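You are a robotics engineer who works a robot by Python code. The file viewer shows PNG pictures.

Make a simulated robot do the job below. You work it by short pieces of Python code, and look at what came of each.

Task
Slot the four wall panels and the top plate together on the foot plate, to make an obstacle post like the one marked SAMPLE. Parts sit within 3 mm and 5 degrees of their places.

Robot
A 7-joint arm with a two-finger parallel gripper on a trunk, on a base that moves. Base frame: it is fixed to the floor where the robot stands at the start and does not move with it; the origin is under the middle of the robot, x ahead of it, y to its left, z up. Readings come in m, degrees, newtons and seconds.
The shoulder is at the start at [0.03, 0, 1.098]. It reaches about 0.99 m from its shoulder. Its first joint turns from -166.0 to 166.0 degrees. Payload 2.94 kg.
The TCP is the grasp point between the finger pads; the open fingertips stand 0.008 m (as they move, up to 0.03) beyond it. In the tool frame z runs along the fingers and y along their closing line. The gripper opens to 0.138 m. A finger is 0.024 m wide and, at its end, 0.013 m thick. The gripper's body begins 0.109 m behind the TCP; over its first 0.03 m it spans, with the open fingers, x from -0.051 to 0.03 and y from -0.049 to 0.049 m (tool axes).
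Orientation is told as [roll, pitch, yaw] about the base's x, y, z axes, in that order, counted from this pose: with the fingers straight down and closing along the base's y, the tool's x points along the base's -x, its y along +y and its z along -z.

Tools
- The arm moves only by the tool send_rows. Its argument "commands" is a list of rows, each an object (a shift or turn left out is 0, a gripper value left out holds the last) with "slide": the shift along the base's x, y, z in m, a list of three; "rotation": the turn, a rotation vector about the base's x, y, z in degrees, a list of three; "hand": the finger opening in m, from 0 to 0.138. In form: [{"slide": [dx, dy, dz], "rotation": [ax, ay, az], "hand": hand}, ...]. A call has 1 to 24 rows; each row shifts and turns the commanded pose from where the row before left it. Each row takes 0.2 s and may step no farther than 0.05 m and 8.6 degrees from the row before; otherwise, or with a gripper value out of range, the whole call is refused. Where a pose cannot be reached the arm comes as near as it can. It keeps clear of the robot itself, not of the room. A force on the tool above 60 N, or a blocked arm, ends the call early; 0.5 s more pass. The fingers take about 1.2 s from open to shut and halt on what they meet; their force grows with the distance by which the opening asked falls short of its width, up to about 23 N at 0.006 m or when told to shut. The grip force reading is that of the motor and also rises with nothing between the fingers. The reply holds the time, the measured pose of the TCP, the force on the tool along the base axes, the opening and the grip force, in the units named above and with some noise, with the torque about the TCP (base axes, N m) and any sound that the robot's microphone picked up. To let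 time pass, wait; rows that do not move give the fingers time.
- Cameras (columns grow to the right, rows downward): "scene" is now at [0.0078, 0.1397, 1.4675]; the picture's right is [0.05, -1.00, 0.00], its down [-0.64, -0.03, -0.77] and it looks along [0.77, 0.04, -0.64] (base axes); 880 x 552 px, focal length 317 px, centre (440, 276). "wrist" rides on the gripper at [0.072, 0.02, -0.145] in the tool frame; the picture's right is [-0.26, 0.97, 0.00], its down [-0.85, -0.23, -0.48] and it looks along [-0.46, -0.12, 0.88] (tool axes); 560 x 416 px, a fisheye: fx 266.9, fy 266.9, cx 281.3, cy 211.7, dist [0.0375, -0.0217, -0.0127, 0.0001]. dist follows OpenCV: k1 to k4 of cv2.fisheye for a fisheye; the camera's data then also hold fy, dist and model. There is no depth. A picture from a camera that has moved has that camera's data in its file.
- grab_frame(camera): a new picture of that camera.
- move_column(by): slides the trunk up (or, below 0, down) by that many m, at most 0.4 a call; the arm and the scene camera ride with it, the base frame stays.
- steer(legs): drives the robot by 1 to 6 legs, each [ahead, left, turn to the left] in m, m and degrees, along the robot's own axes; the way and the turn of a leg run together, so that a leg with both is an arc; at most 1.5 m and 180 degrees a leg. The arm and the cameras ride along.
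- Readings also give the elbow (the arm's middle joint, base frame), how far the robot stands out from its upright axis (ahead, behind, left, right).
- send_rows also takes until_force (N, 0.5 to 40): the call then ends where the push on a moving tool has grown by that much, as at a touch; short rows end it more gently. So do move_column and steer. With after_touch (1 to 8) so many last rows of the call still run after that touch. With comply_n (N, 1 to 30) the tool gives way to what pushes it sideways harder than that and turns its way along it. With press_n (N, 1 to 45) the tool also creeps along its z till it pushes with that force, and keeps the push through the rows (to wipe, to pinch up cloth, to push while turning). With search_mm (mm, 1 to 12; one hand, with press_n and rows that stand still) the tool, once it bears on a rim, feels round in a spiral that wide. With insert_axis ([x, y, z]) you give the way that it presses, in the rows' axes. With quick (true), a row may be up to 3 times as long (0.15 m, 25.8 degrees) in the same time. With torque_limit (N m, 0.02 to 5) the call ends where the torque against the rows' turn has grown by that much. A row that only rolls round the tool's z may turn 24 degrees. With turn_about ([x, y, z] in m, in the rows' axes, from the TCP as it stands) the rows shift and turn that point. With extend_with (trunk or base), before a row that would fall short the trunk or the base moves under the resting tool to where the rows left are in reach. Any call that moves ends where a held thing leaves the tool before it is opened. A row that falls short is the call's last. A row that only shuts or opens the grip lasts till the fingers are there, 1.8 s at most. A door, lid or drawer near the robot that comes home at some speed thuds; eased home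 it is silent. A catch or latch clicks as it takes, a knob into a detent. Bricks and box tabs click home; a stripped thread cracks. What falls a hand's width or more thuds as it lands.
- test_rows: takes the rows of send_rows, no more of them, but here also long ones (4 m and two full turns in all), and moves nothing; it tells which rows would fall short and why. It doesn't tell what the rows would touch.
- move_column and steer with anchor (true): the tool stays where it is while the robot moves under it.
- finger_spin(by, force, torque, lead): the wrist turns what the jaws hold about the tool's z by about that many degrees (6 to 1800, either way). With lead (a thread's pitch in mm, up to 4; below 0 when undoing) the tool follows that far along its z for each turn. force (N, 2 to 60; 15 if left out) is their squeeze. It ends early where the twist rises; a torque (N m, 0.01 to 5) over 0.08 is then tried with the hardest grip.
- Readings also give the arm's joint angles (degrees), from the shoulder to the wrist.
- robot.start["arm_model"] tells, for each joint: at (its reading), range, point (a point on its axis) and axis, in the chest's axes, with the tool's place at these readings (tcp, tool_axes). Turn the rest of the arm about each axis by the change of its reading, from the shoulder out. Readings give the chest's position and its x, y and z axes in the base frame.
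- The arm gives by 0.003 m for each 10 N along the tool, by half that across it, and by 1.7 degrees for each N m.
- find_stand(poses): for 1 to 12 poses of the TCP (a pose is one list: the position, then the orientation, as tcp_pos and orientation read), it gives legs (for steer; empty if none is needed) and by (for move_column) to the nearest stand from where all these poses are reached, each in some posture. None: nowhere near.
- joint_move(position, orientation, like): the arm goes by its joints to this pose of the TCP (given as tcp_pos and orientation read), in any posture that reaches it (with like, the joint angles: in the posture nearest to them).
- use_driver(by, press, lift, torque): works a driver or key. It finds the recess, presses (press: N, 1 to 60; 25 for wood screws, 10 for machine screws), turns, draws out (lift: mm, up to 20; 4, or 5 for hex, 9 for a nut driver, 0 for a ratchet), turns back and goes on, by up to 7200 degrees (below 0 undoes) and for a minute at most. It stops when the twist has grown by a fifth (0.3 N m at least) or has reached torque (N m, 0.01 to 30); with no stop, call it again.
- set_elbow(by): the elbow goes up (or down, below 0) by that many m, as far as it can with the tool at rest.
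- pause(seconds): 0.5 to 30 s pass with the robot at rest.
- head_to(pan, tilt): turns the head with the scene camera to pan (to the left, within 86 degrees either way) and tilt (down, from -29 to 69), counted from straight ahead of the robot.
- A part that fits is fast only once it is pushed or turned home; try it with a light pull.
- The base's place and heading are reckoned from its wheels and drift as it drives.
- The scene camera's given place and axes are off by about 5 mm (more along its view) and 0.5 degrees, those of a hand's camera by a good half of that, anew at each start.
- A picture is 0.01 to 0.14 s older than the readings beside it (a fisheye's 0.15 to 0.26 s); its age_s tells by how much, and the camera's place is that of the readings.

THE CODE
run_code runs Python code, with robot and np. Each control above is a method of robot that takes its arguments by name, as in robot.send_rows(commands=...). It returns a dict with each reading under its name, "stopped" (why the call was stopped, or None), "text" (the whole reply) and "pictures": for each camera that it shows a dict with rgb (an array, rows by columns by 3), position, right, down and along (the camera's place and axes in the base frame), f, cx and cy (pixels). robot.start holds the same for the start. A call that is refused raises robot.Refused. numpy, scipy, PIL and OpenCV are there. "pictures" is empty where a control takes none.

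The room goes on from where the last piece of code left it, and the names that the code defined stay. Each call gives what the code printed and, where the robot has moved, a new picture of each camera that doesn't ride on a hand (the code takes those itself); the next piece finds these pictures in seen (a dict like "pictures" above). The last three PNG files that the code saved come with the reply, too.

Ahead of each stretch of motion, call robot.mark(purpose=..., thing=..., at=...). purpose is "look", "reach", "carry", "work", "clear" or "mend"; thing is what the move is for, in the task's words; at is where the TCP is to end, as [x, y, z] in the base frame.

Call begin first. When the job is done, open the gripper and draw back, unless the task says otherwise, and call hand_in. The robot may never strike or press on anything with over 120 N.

Request:
begin()

```text
The code runs in /workdir/runs/start0.
time: 0.0
tcp_pos: [0.3811, -0.2692, 1.0062]
orientation: [0.1, 0.0, 0.0]
force: [0.1, 0.6, 0.2]
moment: [-0.02, 0.03, -0.03]
gripper_width: 0.1378
grasp_force: 0.1
joint angles: [55.5, 16.3, 21.3, 107.1, -6.9, 57.9, -31.4]
elbow: [0.1149, -0.1008, 1.4351]
trunk travel left (down, up): [-0.318, 0.135]
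robot x, y, heading: [-0.0032, 0.0013, -0.2]
stands out: [0.432, 0.283, 0.283, 0.362]
chest position: [-0.0007, 0.0007, 1.0979]
chest axes: [[1.0, 0.0, 0.0], [0.0, 1.0, 0.0], [0.0, 0.0, 1.0]]
head pan, tilt: [3.1, 39.7]
at 0 s; pictures: scene
```

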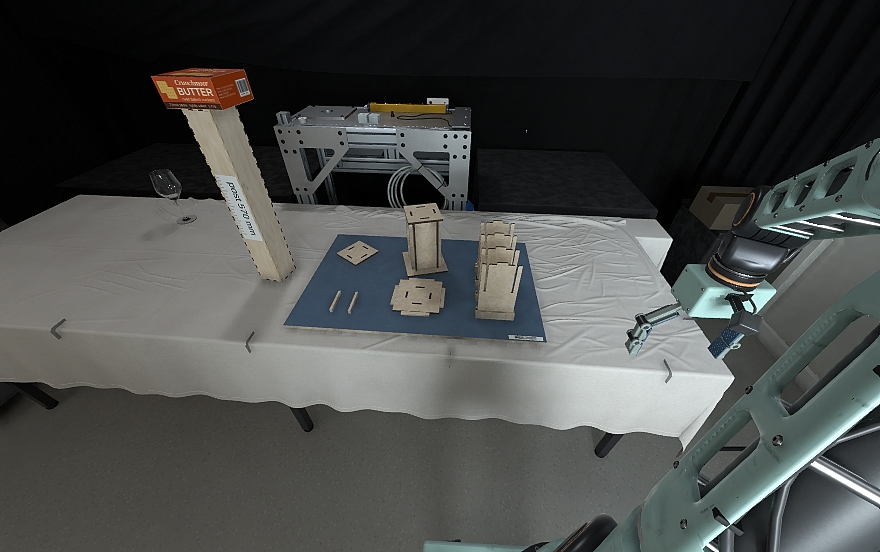

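```python
from PIL import Image
import cv2
print(robot.start.keys())
print(robot.start['arm_model'])
p=robot.start['pictures']['scene']
print({k:v for k,v in p.items() if k!='rgb'})
def crop(p,box,s,name):
    im=Image.fromarray(p['rgb'] if isinstance(p,dict) else p).crop(box)
    im=im.resize((im.width*s,im.height*s),Image.BICUBIC); im.save(name)
crop(p,(270,190,570,360),5,'a.png')
w=robot.grab_frame(camera='wrist')
print(w['text'])
pw=w['pictures']['wrist']
print({k:v for k,v in pw.items() if k!='rgb'})
Image.fromarray(pw['rgb']).save('w.png')
```

```text
dict_keys(['stopped', 'text', 'time', 'tcp_pos', 'orientation', 'force', 'moment', 'gripper_width', 'grasp_force', 'joint angles', 'elbow', 'trunk travel left (down, up)', 'robot x, y, heading', 'stands out', 'chest position', 'chest axes', 'head pan, tilt', 'pictures', 'arm_model'])
{'at': [55.53, 16.28, 21.28, 107.06, -6.91, 57.91, -31.37], 'range': [[-164.0, 164.0], [-84.0, 118.0], [-147.0, 147.0], [2.0, 147.0], [-164.0, 164.0], [-115.0, 115.0], [-172.0, 172.0]], 'point': [[0.03, 0.0, -0.14], [0.03, 0.0, 0.0], [0.0471, -0.025, 0.1037], [0.1147, -0.1014, 0.3366], [0.209, -0.1637, 0.3059], [0.3812, -0.2686, 0.1794], [0.3811, -0.2686, 0.1094]], 'axis': [[0.0, 0.0, -1.0], [0.8244, 0.566, 0.0], [0.1587, -0.2312, 0.9599], [0.5711, 0.8146, 0.1017], [0.7234, -0.4408, -0.5313], [0.5203, 0.854, -0.0001], [-0.0002, 0.0, -1.0]], 'slides': [False, False, False, False, False, False, False], 'tcp': [0.3811, -0.2686, -0.0926], 'tool_axes': [[-1.0, -0.0003, 0.0002], [-0.0003, 1.0, 0.0], [-0.0002, 0.0, -1.0]]}
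{'position': array([0.0078, 0.1397, 1.4675]), 'right': array([ 0.0535, -0.9986,  0.    ]), 'down': array([-0.6378, -0.0342, -0.7695]), 'along': array([ 0.7683,  0.0412, -0.6387]), 'f': 317.1, 'cx': 440.0, 'cy': 276.0, 'age_s': 0.037}
taken
{'position': array([ 0.3093, -0.25  ,  1.1508]), 'right': array([2.606e-01, 9.654e-01, 8.000e-04]), 'down': array([ 0.8491, -0.2297,  0.4756]), 'along': array([ 0.4593, -0.1232, -0.8797]), 'f': 266.9, 'cx': 281.3, 'cy': 211.7, 'fy': 266.9, 'dist': array([ 0.0375, -0.0217, -0.0127,  0.0001]), 'model': 'fisheye', 'age_s': 0.177}
at 0 s; pictures: a.png, w.png
```

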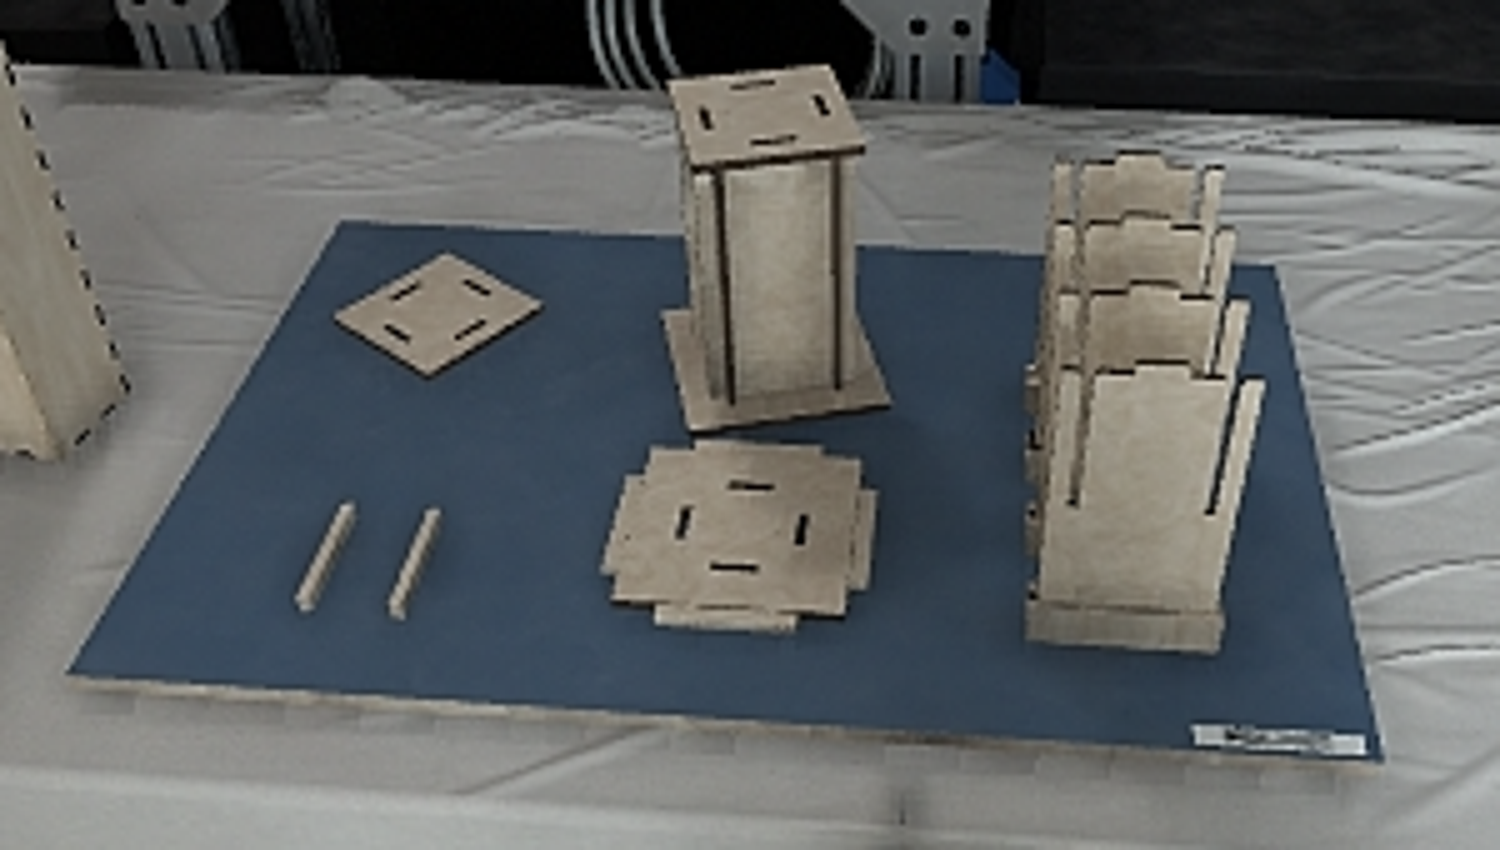

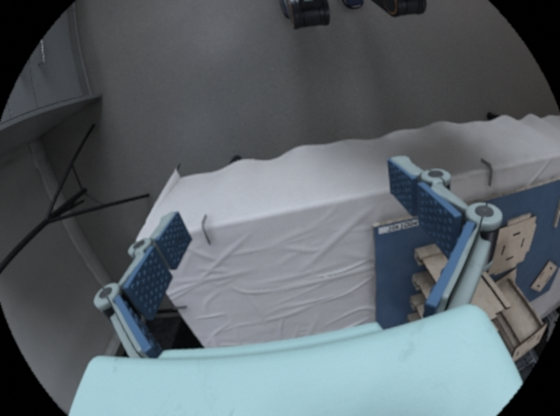

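```python
def avg(cam,n=8):
    ps=[robot.grab_frame(camera=cam)['pictures'][cam] for _ in range(n)]
    q=dict(ps[-1]); q['rgb']=np.clip(np.mean([a['rgb'].astype(float) for a in ps],0)+.5,0,255).astype(np.uint8)
    for k in ('position','right','down','along'):
        q[k]=np.mean([a[k] for a in ps],0)
    return q
def Rc(p): return np.array([p['right'],p['down'],p['along']]).T
def ray(p,uv):
    u,v=uv
    if p.get('model')=='fisheye':
        x=(u-p['cx'])/p['f']; y=(v-p['cy'])/p['fy']; td=np.hypot(x,y); t=td; k=p['dist']
        for _ in range(30):
            t=td/(1+k[0]*t**2+k[1]*t**4+k[2]*t**6+k[3]*t**8)
        d=np.array([x/td*np.sin(t),y/td*np.sin(t),np.cos(t)])
    else:
        d=np.array([(u-p['cx'])/p['f'],(v-p['cy'])/p['f'],1.]); d/=np.linalg.norm(d)
    return Rc(p)@d
def proj(p,X):
    X=np.atleast_2d(X); c=(X-p['position'])@Rc(p)
    if p.get('model')=='fisheye':
        r=np.hypot(c[:,0],c[:,1]); t=np.arctan2(r,c[:,2]); k=p['dist']
        td=t*(1+k[0]*t**2+k[1]*t**4+k[2]*t**6+k[3]*t**8)
        return np.c_[p['cx']+p['f']*td*c[:,0]/r,p['cy']+p['fy']*td*c[:,1]/r]
    return np.c_[p['cx']+p['f']*c[:,0]/c[:,2],p['cy']+p['f']*c[:,1]/c[:,2]]
def onz(p,uv,z):
    d=ray(p,uv); return p['position']+d*(z-p['position'][2])/d[2]
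def tri(obs):
    A=np.zeros((3,3));b=np.zeros(3)
    for p,uv in obs:
        d=ray(p,uv); M=np.eye(3)-np.outer(d,d); A+=M; b+=M@p['position']
    X=np.linalg.solve(A,b)
    return X,[np.round(proj(p,X)[0]-uv,1) for p,uv in obs]
def cropg(p,box,s,name,step=10,gain=1.0,pts=None):
    from PIL import ImageDraw
    a=p['rgb'] if isinstance(p,dict) else p
    a=np.clip(a.astype(float)*gain,0,255).astype(np.uint8)
    im=Image.fromarray(a).crop(box); im=im.resize((im.width*s,im.height*s),Image.LANCZOS)
    d=ImageDraw.Draw(im)
    for u in range((box[0]//step+1)*step,box[2],step):
        x=(u-box[0]+.5)*s; d.line([(x,0),(x,8)],fill='yellow'); d.text((x-8,10),str(u),fill='yellow')
    for v in range((box[1]//step+1)*step,box[3],step):
        y=(v-box[1]+.5)*s; d.line([(0,y),(8,y)],fill='yellow'); d.text((10,y-5),str(v),fill='yellow')
    if pts is not None:
        for pl in pts:
            q=[((u-box[0]+.5)*s,(v-box[1]+.5)*s) for u,v in pl]
            if len(q)==1: d.ellipse([q[0][0]-2,q[0][1]-2,q[0][0]+2,q[0][1]+2],outline='red')
            else: d.line(q,fill='red',width=1)
    im.save(name)
np.set_printoptions(precision=4,suppress=True)
S0=avg('scene',16); W0=avg('wrist',12)
cropg(S0,(380,195,540,330),9,'a.png')
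cropg(W0,(360,190,560,380),6,'b.png',gain=1.3)
cropg(S0,(280,225,460,345),8,'c.png')
```

```text
at 0 s; pictures: a.png, b.png, c.png
```

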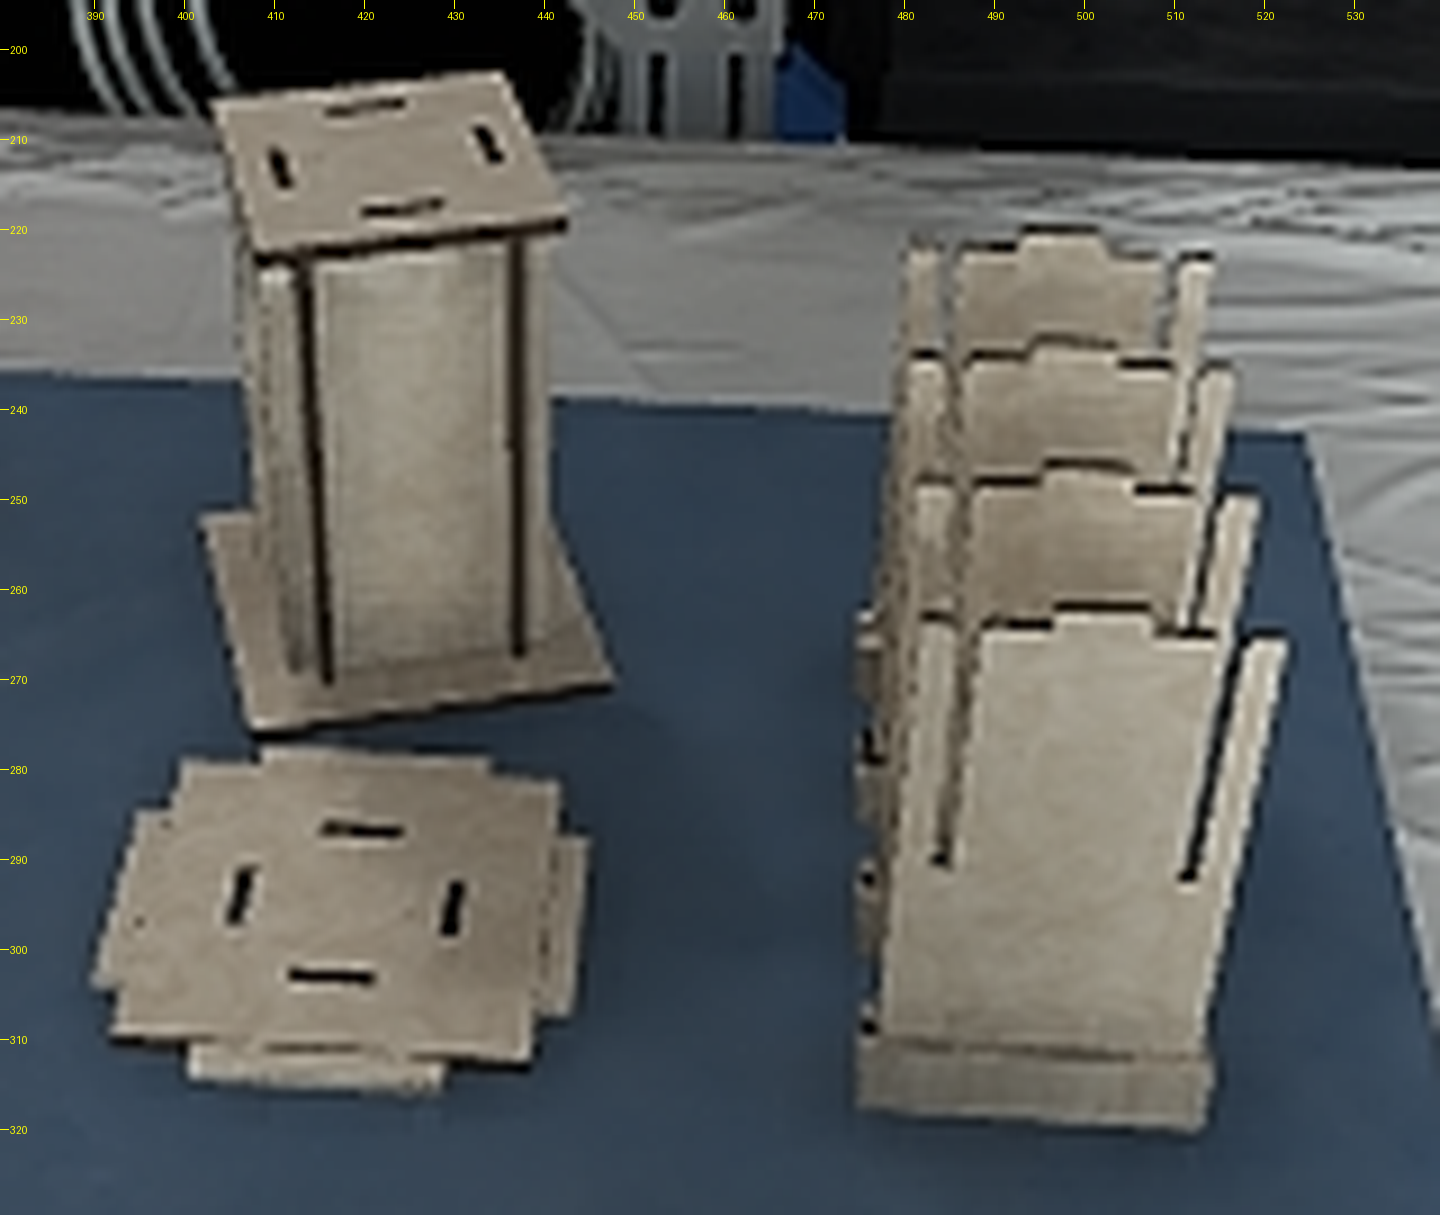

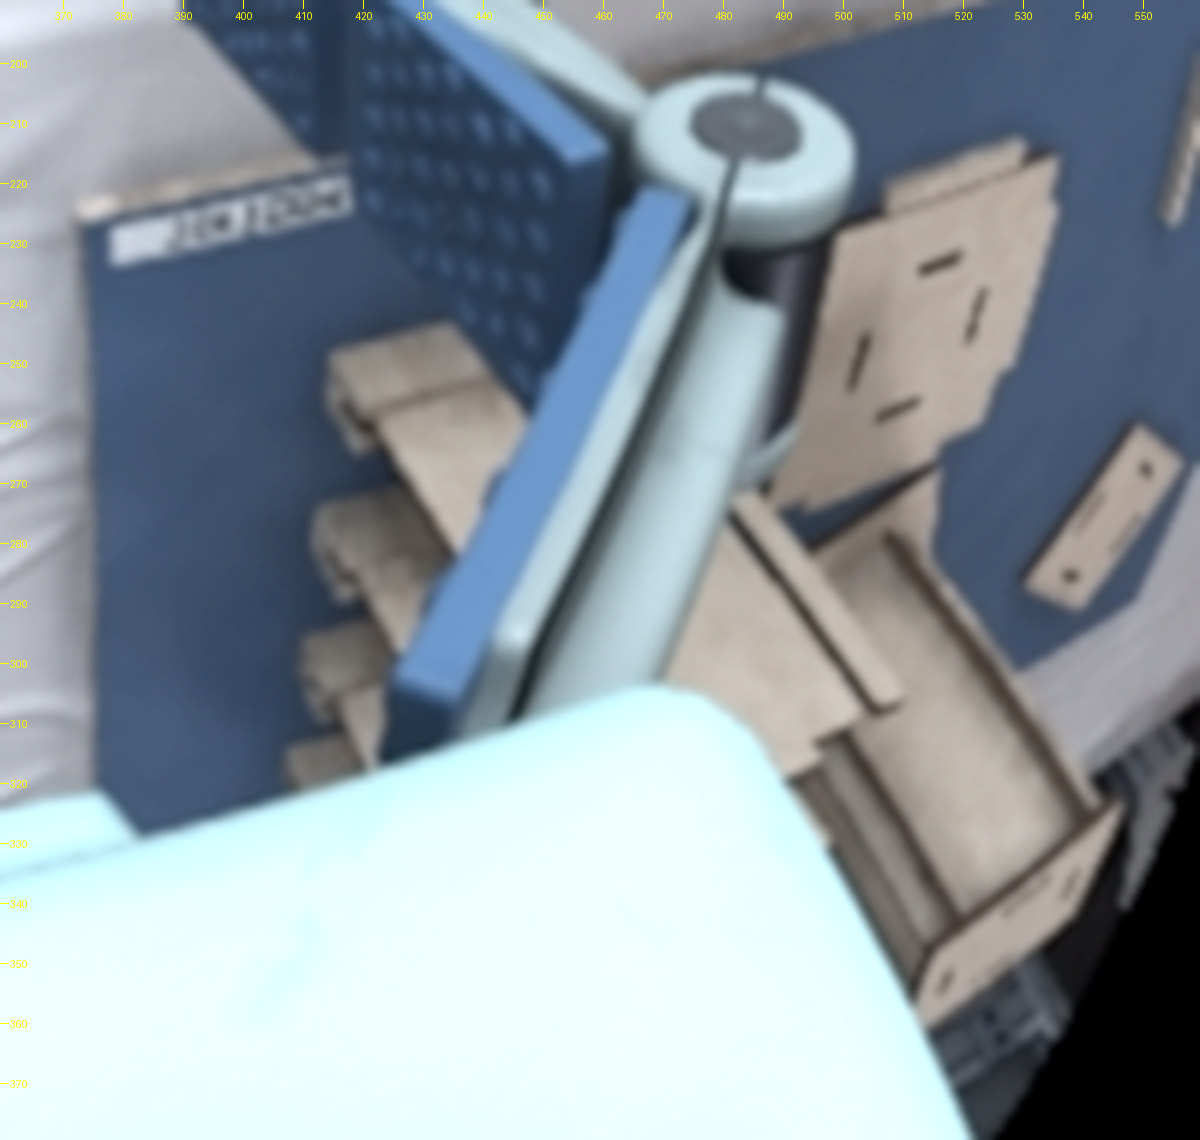

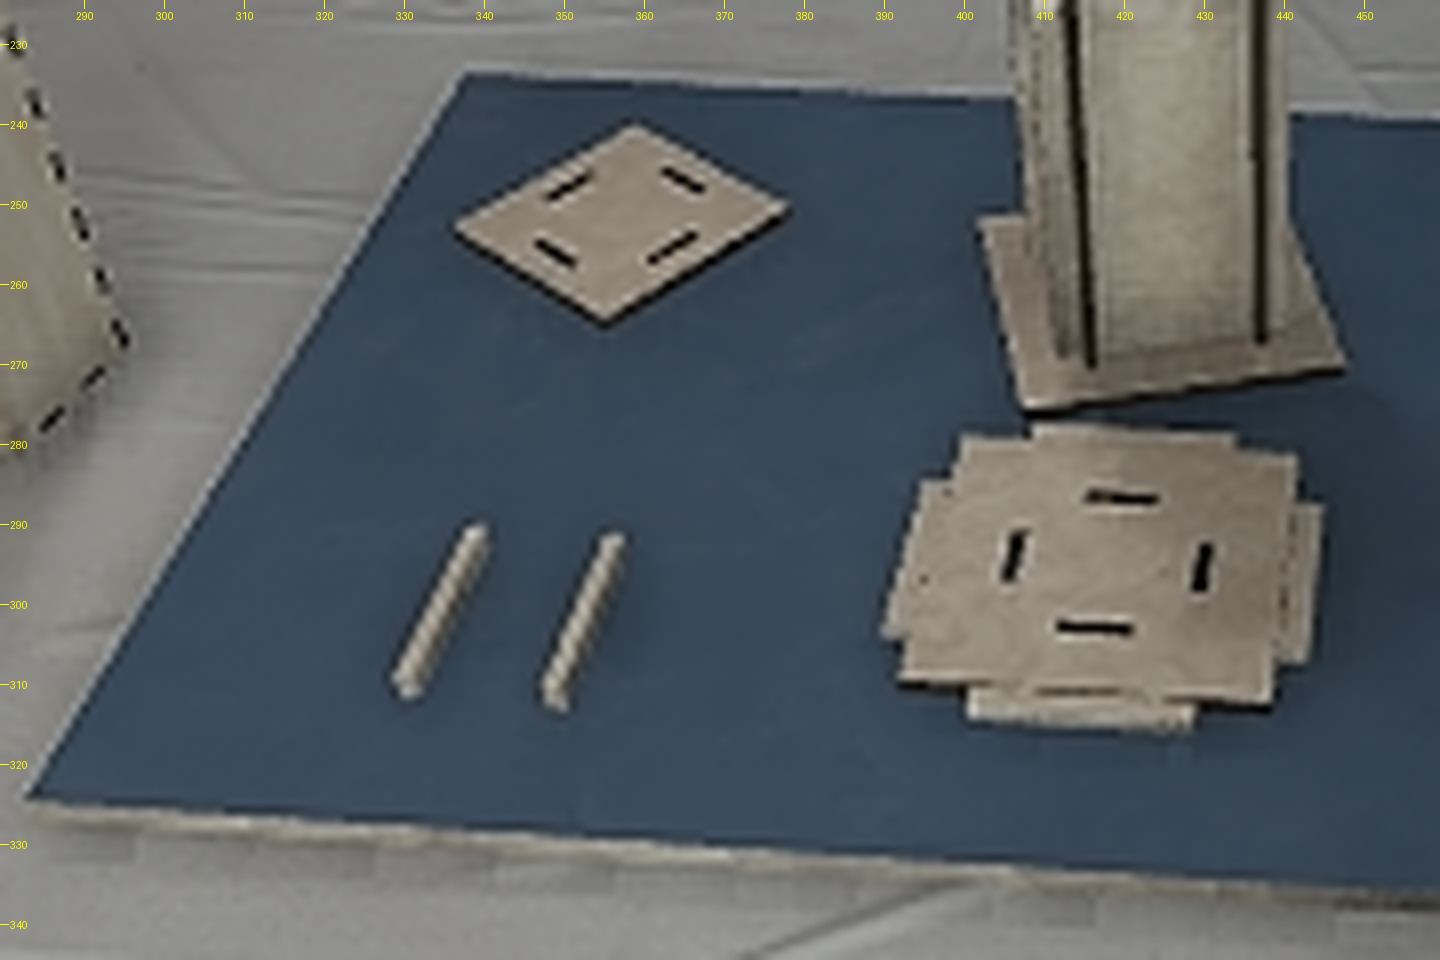

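```python
for n,a,b in [('far',(419.7,286.7),(509,257.7)),('near',(416.3,303),(516,233.3)),('left',(406.3,294),(522.3,241.8)),('right',(429.7,295.3),(502.5,249.7)),('mat',(546,341.5),(373,227)),('p1 top left',(481.5,263.5),(509.5,306.5)),('sample FR',(442.5,219),(513,348)),('sample FL',(407.7,223),(546.5,323))]:
    print(n,*tri([(S0,a),(W0,b)]))
```

```text
far [0.8288 0.2545 0.7323] [array([0. , 0.3]), array([0.1, 0.2])]
near [0.7473 0.2573 0.7325] [array([0. , 0.4]), array([0.1, 0.3])]
left [0.7867 0.2956 0.7345] [array([0. , 0.3]), array([0.1, 0.3])]
right [0.7874 0.2163 0.7317] [array([0. , 0.3]), array([0.1, 0.3])]
mat [ 0.6214 -0.1429  0.715 ] [array([0.2, 1. ]), array([0.6, 1.3])]
p1 top left [0.7113 0.0619 0.9347] [array([ 0.2, -0.5]), array([ 0. , -0.9])]
sample FR [0.9486 0.1811 0.9356] [array([ 0.2, -0.2]), array([ 0.1, -0.4])]
sample FL [0.905  0.2921 0.9433] [array([ 0.2, -0.6]), array([ 0.1, -0.8])]
at 0 s; pictures: none, as the robot has not moved
```

```python
for n,uv,z in [('foot FL',(391.5,309.3),.733),('foot FR',(438.3,312.3),.733),('foot BR',(441.7,281.5),.733),('foot BL',(399.7,279),.733),
 ('rack FL',(474.7,317.7),.724),('rack FR',(513.5,320),.724),
 ('top a',(336.3,252.7),.728),('top b',(355,264.3),.728),('top c',(378.3,250.3),.728),('top d',(358.5,240),.728),
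 ('s1a',(330.5,311.7),.724),('s1b',(339,290),.735),('s2a',(349,313),.724),('s2b',(356,291),.735),
 ('matFL',(283,324),.724),('matBL',(337.7,233.5),.724),('matBR',(524.7,242.7),.724),('matFR',(546,341.5),.724),
 ('samp FL',(407.5,275.7),.73),('samp FR',(447.7,270.3),.73),('samp BL',(401.7,251.7),.73),
 ('p1L',(481.5,263.3),.935),('p1R',(522.5,265.5),.935),('p2L',(481.3,247.7),.935),('p2R',(519.5,249.7),.935),('p3L',(480.7,234),.935),('p3R',(516.7,235.5),.935),('p4L',(480.5,221.7),.935),('p4R',(514.5,223),.935),
 ('post',(262,279),.715),('post',(282,282),.715),('post',(296,267),.715)]:
    print(n,onz(S0,uv,z))
```

```text
foot FL [0.7154 0.334  0.733 ]
foot FR [0.7102 0.1828 0.733 ]
foot BR [0.8611 0.1794 0.733 ]
foot BL [0.8668 0.3305 0.733 ]
rack FL [0.7014 0.0668 0.724 ]
rack FR [ 0.6982 -0.0548  0.724 ]
top a [1.0211 0.6101 0.728 ]
top b [0.9499 0.5155 0.728 ]
top c [1.0466 0.4454 0.728 ]
top d [1.117  0.5444 0.728 ]
s1a [0.7028 0.5315 0.724 ]
s1b [0.7952 0.5293 0.735 ]
s2a [0.7003 0.4702 0.724 ]
s2b [0.7933 0.4697 0.735 ]
matFL [0.6431 0.6619 0.724 ]
matBL [1.1691 0.6505 0.724 ]
matBR [ 1.14   -0.1561  0.724 ]
matFR [ 0.6178 -0.1396  0.724 ]
samp FL [0.8903 0.3057 0.73  ]
samp FR [0.9297 0.1604 0.73  ]
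samp BL [1.0391 0.3489 0.73  ]
p1L [0.7093 0.0625 0.935 ]
p1R [ 0.7054 -0.0491  0.935 ]
p2L [0.7852 0.0595 0.935 ]
p2R [ 0.7809 -0.0514  0.935 ]
p3L [0.8606 0.0579 0.935 ]
p3R [ 0.8579 -0.0534  0.935 ]
p4L [0.9368 0.0552 0.935 ]
p4R [ 0.9343 -0.0562  0.935 ]
post [0.8608 0.8403 0.715 ]
post [0.8482 0.7596 0.715 ]
post [0.9375 0.7443 0.715 ]
at 0 s; pictures: none, as the robot has not moved
```

```python
from scipy.spatial.transform import Rotation as Rot
from scipy.optimize import least_squares, minimize
AM=robot.start['arm_model']
Q0=np.array(AM['at']); PT=np.array(AM['point']); AX=np.array(AM['axis']); AX/=np.linalg.norm(AX,axis=1)[:,None]; RNG=np.array(AM['range'])
def rv(v): return cv2.Rodrigues(np.asarray(v,float))[0]
def rvd(v): return rv(np.radians(v))
def fk(q):
    R=np.eye(3); t=np.zeros(3); pts=[]
    for i in range(7):
        pts.append(R@PT[i]+t)
        Ri=rv(AX[i]*np.radians(q[i]-Q0[i])); ti=PT[i]-Ri@PT[i]
        t=R@ti+t; R=R@Ri
    return R@np.array(AM['tcp'])+t, R@np.array(AM['tool_axes']).T, np.array(pts)
print(fk(np.zeros(7)))
RD=np.diag([-1.,1,-1])
def ori2R(o): return Rot.from_euler('xyz',o,degrees=True).as_matrix()@RD
def R2ori(R): return Rot.from_matrix(R@RD.T).as_euler('xyz',degrees=True)
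def Rzx(z,x):
    z=np.array(z,float);z/=np.linalg.norm(z);x=np.array(x,float);x-=z*(x@z);x/=np.linalg.norm(x); return np.array([x,np.cross(z,x),z]).T
for uv in [(60,326),(250,340),(450,356),(668,368),(733,375),(655,222)]: print(uv,onz(S0,uv,.712))
print(tri([(S0,(733,375)),(W0,(179,174))]))
print(tri([(S0,(671,372)),(W0,(203,226))]))
cropg(S0,(560,130,880,400),4,'a.png',step=20,gain=1.3)
cropg(W0,(60,130,520,380),3,'b.png',step=20)
```

```text
(array([0.0301, 0.    , 0.982 ]), array([[ 1.    , -0.0001,  0.0001],
       [ 0.0001,  1.    ,  0.0001],
       [-0.0001, -0.0001,  1.    ]]), array([[ 0.03  ,  0.    , -0.14  ],
       [ 0.03  ,  0.    , -0.    ],
       [ 0.03  , -0.0001,  0.108 ],
       [ 0.0643,  0.    ,  0.36  ],
       [ 0.03  ,  0.    ,  0.472 ],
       [ 0.03  ,  0.    ,  0.71  ],
       [ 0.0301,  0.    ,  0.78  ]]))
(60, 326) [0.6078 1.3648 0.712 ]
(250, 340) [0.5859 0.7417 0.712 ]
(450, 356) [0.5603 0.1407 0.712 ]
(668, 368) [ 0.5527 -0.4622  0.712 ]
(733, 375) [ 0.5395 -0.6272  0.712 ]
(655, 222) [ 1.3668 -0.7979  0.712 ]
(array([ 0.3414, -0.331 ,  0.9989]), [array([-4.5, -2.1]), array([-8.5, -4.1])])
(array([ 0.5325, -0.4645,  0.7153]), [array([2.2, 1.8]), array([2.5, 1.8])])
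at 0 s; pictures: a.png, b.png
```

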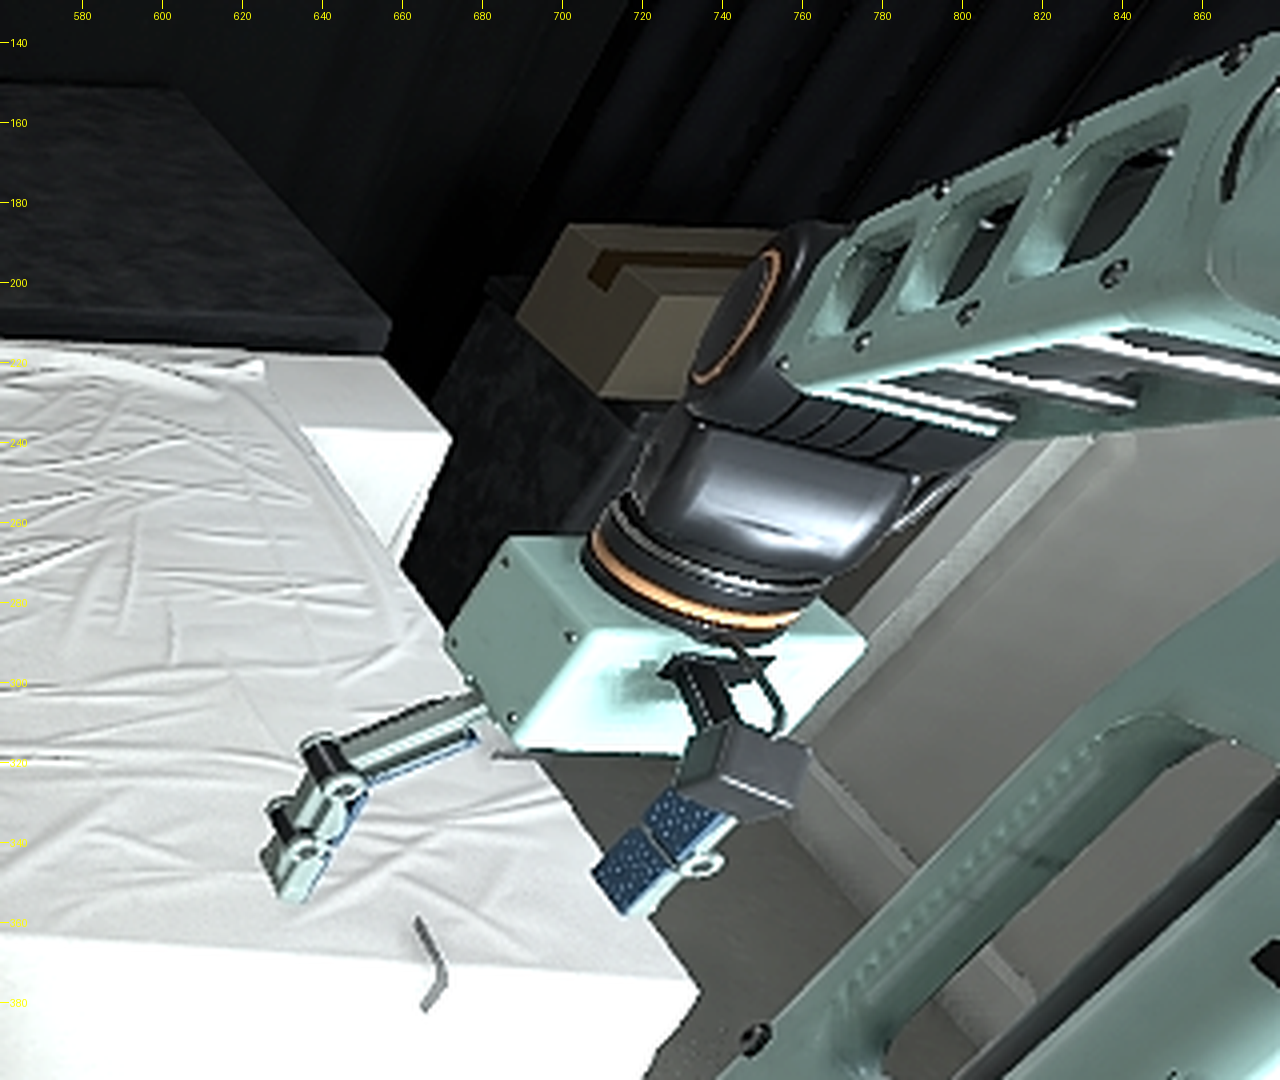

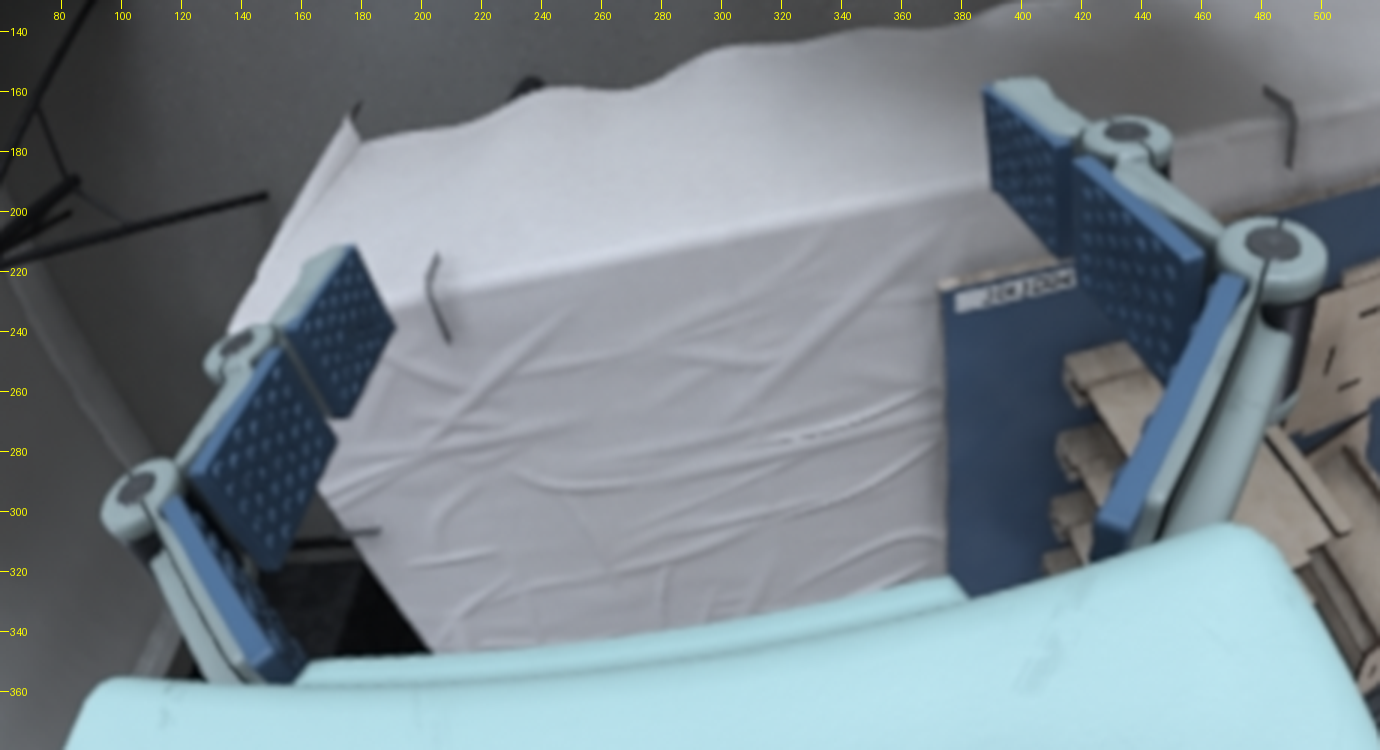

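```python
T0=np.array(robot.start['tcp_pos']); R0=ori2R(robot.start['orientation'])
def onplane(p,uv,P,n):
    d=ray(p,uv); return p['position']+d*((np.array(P)-p['position'])@n)/(d@n)
for n,uv,y in [('R tip +x',(387,159),.069),('R tip -x',(390,192),.069),('R distal end +x',(413,179),.069),('R mid start',(417,184),.069),('R mid end',(455,217),.069),
  ('L tip +x',(178,211),-.069),('L tip -x',(191,238),-.069),('L dist end +x',(156,240),-.069),('L dist end -x',(175,269),-.069),('L mid end +x',(126,290),-.069),('L mid end -x',(151,320),-.069)]:
    X=onplane(W0,uv,T0+R0@[0,y,0],R0[:,1]); print(n,R0.T@(X-T0))
for n,uv in [('R prox base',(425,303)),('L prox base',(152,353)),('R prox top',(467,221))]:
    X=onplane(W0,uv,T0+R0@[.012,0,0],R0[:,0]); print(n,R0.T@(X-T0))
print(R0.T@(W0['position']-T0), R0.T@Rc(W0))
def chest(st): # st = x,y,heading,z
    return np.array([st[0],st[1],st[3]]), rvd([0,0,st[2]])
def ik_all(P,R,st,nsw=36):
    c,Rb=chest(st); P=Rb.T@(np.array(P)-c); R=Rb.T@R
    Wp=P-R[:,2]*0.272; S=np.array([.03,0,0]); v=Wp-S; d=np.linalg.norm(v)
    a=np.hypot(.36,.0343); b=np.hypot(.35,.0343)
    if d>a+b-.004: return []
    ang=np.arccos((a*a+b*b-d*d)/(2*a*b)); q4=np.pi-ang+np.arctan(.0343/.36)+np.arctan(.0343/.35)
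    if np.degrees(q4)>147: return []
    e0=np.array([.0343,0,.36]); w0=e0+rv([0,q4,0])@np.array([-.0343,0,.35])
    u0=w0/np.linalg.norm(w0); n0=e0-u0*(e0@u0); n0/=np.linalg.norm(n0); B0=np.array([u0,n0,np.cross(u0,n0)]).T
    u=v/d; up=np.array([0,0,1.])-u*u[2]; up/=np.linalg.norm(up); out=[]
    for sw in np.linspace(-180,180,nsw,endpoint=False):
        n=rv(u*np.radians(sw))@up; R3=np.array([u,n,np.cross(u,n)]).T@B0.T
        A=Rot.from_matrix(R3).as_euler('ZYZ',degrees=True)
        Bq=Rot.from_matrix((R3@rv([0,q4,0])).T@R).as_euler('ZYZ',degrees=True)
        wr=lambda x:(x+180)%360-180
        for A_ in (A,[wr(A[0]+180),-A[1],wr(A[2]+180)]):
            for B_ in (Bq,[wr(Bq[0]+180),-Bq[1],wr(Bq[2]+180)]):
                q=np.array([-A_[0],A_[1],A_[2],np.degrees(q4),*B_])
                m=np.min(np.minimum(q-RNG[:,0],RNG[:,1]-q))
                if m>0: out.append((m,sw,q,c+Rb@(S+R3@e0)))
    return out
for m,sw,q,e in ik_all(T0,R0,(0,0,0,1.098)):
    if abs(sw)<15: print(round(m),sw,q.round(0),e,fk(q)[0])
```

```text
R tip +x [0.0131 0.069  0.0026]
R tip -x [-0.0095  0.069   0.0031]
R distal end +x [ 0.0149  0.069  -0.0341]
R mid start [ 0.0141  0.069  -0.0385]
R mid end [ 0.0156  0.069  -0.0721]
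L tip +x [ 0.0115 -0.069   0.0065]
L tip -x [-0.0107 -0.069   0.0061]
L dist end +x [ 0.013  -0.069  -0.0303]
L dist end -x [-0.01   -0.069  -0.0285]
L mid end +x [ 0.0123 -0.069  -0.0699]
L mid end -x [-0.0095 -0.069  -0.069 ]
R prox base [ 0.012   0.0434 -0.101 ]
L prox base [ 0.012  -0.0392 -0.1037]
R prox top [ 0.012   0.0751 -0.0719]
[ 0.0718  0.0195 -0.1446] [[-0.2606 -0.8491 -0.4593]
 [ 0.9654 -0.2289 -0.1247]
 [ 0.0009 -0.476   0.8795]]
40 -10.0 [ 10.  18. -32. 107.  11.  59. -47.] [ 0.1611 -0.0427  1.4323] [ 0.381  -0.2691 -0.0919]
40 0.0 [ 38.  15.   0. 107.   0.  58. -38.] [ 0.1319 -0.0782  1.436 ] [ 0.381  -0.2691 -0.0919]
40 10.0 [ 65.  18.  32. 107. -11.  59. -28.] [ 0.1051 -0.1156  1.4323] [ 0.381  -0.2691 -0.0919]
at 0 s; pictures: none, as the robot has not moved
```

```python
for o in ([0,0,53],[0,0,-36],[0,-20,53],[0,-20,-36],[0,-35,53]):
    r=robot.find_stand(poses=[[1.035,.53,.745]+o]); print(o,r['text'])
print(robot.find_stand(poses=[[.935,0,.94,0,0,0],[.935,0,1.0,0,0,0],[.83,.256,.94,0,0,0],[.707,0,.83,0,-90,0]])['text'])
for a,b in [((355,264.3),(530,287)),((378.3,250.3),(530,287)),((355,264.3),(549,260)),((336.3,252.7),(557,266)),((358.5,240),(539.5,291))]:
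    print(tri([(S0,a),(W0,b)]))
for uv in [(295,27),(329,25),(392,15),(424,13)]: print(onz(W0,uv,0.05))
cropg(W0,(260,0,440,60),6,'a.png',step=20,gain=2)
cropg(S0,(400,440,880,552),3,'b.png',step=20,gain=1.5)
```

```text
[0, 0, 53] legs: None
by: None
[0, 0, -36] legs: None
by: None
[0, -20, 53] legs: None
by: None
[0, -20, -36] legs: None
by: None
[0, -35, 53] legs: None
by: None
legs: None
by: None
(array([1.1271, 0.5647, 0.6374]), [array([ 2.9, -8.5]), array([ 0.1, -9.8])])
(array([1.0372, 0.4427, 0.7333]), [array([0. , 0.3]), array([0.1, 0.2])])
(array([0.9421, 0.5126, 0.7326]), [array([0. , 0.3]), array([0.1, 0.2])])
(array([1.0069, 0.6038, 0.7365]), [array([-0. ,  0.4]), array([0.1, 0.3])])
(array([1.1103, 0.5418, 0.7317]), [array([0. , 0.2]), array([0.1, 0.1])])
[ 0.1199 -0.1434  0.05  ]
[ 0.1396 -0.012   0.05  ]
[0.1296 0.2622 0.05  ]
[0.1251 0.4211 0.05  ]
at 0 s; pictures: scene, a.png, b.png
```

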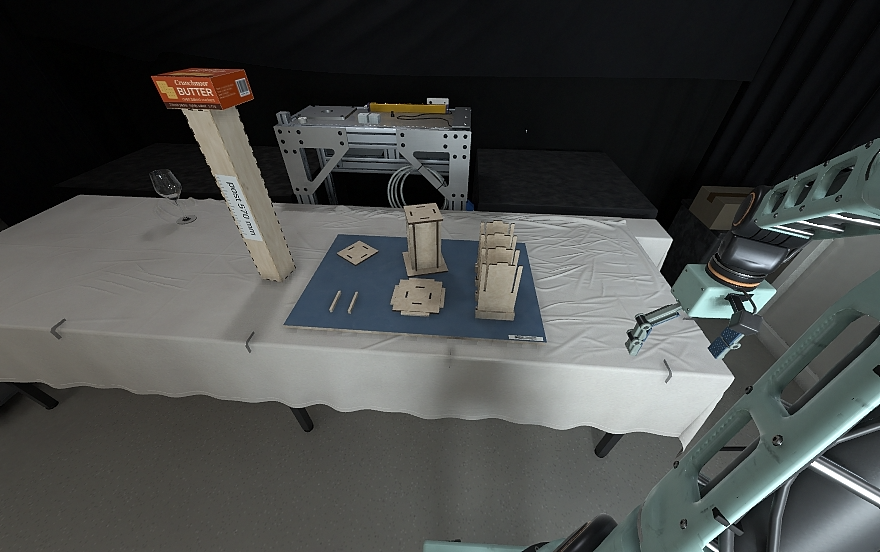

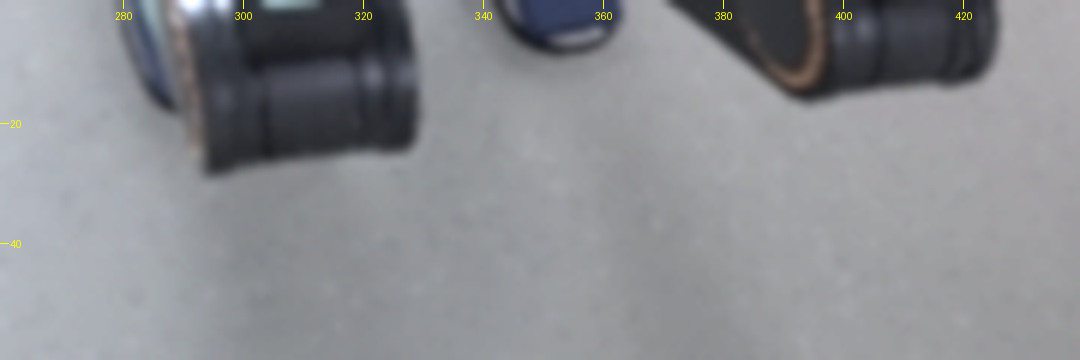

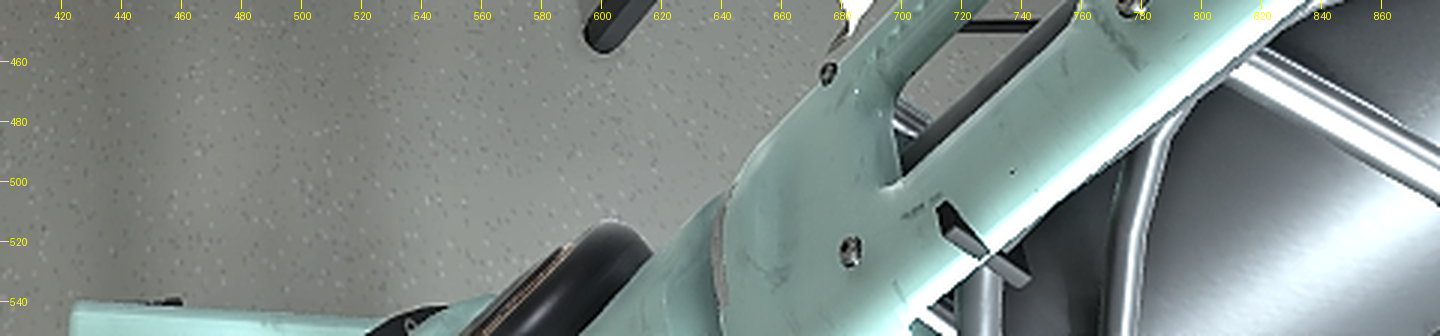

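```python
for P in ([.75,.256,.94,0,0,0],[.80,.256,.94,0,0,0],[.85,.256,.94,0,0,0],[.9,.256,.94,0,0,0],[.935,0,.94,0,0,0],[.97,0,.94,0,0,0],[.9,.53,.745,0,0,0],[.95,.53,.745,0,0,0],[1.0,.53,.745,0,0,0],[1.025,.525,.745,0,-45,53],[1.025,.525,.745,0,-45,-36],[1.025,.525,.745,0,-30,-36],[1.025,.525,.745,0,-20,0],[.707,0,.83,0,-90,0]):
    r=robot.find_stand(poses=[P]); print(P,r['text'].replace('\n',' '),ori2R(P[3:])[:,2])
print(onz(S0,(424,541),.96),onz(S0,(424,541),.9),onz(S0,(424,541),.85))
for z in (.4,.5): print([onz(W0,uv,z) for uv in [(295,27),(329,25),(392,15),(424,13)]])
```

```text
[0.75, 0.256, 0.94, 0, 0, 0] legs: [[0.225, 0.0, 0.0]] by: 0.0 [ 0.  0. -1.]
[0.8, 0.256, 0.94, 0, 0, 0] legs: [[0.225, 0.15, 0.0]] by: 0.0 [ 0.  0. -1.]
[0.85, 0.256, 0.94, 0, 0, 0] legs: [[0.225, 0.15, 0.0]] by: 0.1 [ 0.  0. -1.]
[0.9, 0.256, 0.94, 0, 0, 0] legs: [[0.225, 0.15, 0.0]] by: 0.1 [ 0.  0. -1.]
[0.935, 0, 0.94, 0, 0, 0] legs: None by: None [ 0.  0. -1.]
[0.97, 0, 0.94, 0, 0, 0] legs: None by: None [ 0.  0. -1.]
[0.9, 0.53, 0.745, 0, 0, 0] legs: [[0.225, 0.45, 0.0]] by: 0.0 [ 0.  0. -1.]
[0.95, 0.53, 0.745, 0, 0, 0] legs: None by: None [ 0.  0. -1.]
[1.0, 0.53, 0.745, 0, 0, 0] legs: None by: None [ 0.  0. -1.]
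[1.025, 0.525, 0.745, 0, -45, 53] legs: [[0.225, 0.3, 0.0]] by: -0.1 [ 0.4255  0.5647 -0.7071]
[1.025, 0.525, 0.745, 0, -45, -36] legs: [[0.225, 0.6, 0.0]] by: -0.1 [ 0.5721 -0.4156 -0.7071]
[1.025, 0.525, 0.745, 0, -30, -36] legs: [[0.225, 0.525, 0.0]] by: -0.1 [ 0.4045 -0.2939 -0.866 ]
[1.025, 0.525, 0.745, 0, -20, 0] legs: [[0.225, 0.525, 0.0]] by: -0.1 [ 0.342   0.     -0.9397]
[0.707, 0, 0.83, 0, -90, 0] legs: [] by: 0.0 [ 1.  0. -0.]
[0.0999 0.1646 0.96  ] [0.1108 0.1676 0.9   ] [0.1199 0.1701 0.85  ]
[array([ 0.1801, -0.1773,  0.4   ]), array([ 0.1936, -0.0877,  0.4   ]), array([0.1867, 0.0994, 0.4   ]), array([0.1837, 0.2077, 0.4   ])]
[array([ 0.1973, -0.187 ,  0.5   ]), array([ 0.209 , -0.1093,  0.5   ]), array([0.203 , 0.0528, 0.5   ]), array([0.2004, 0.1468, 0.5   ])]
at 0 s; pictures: scene
```

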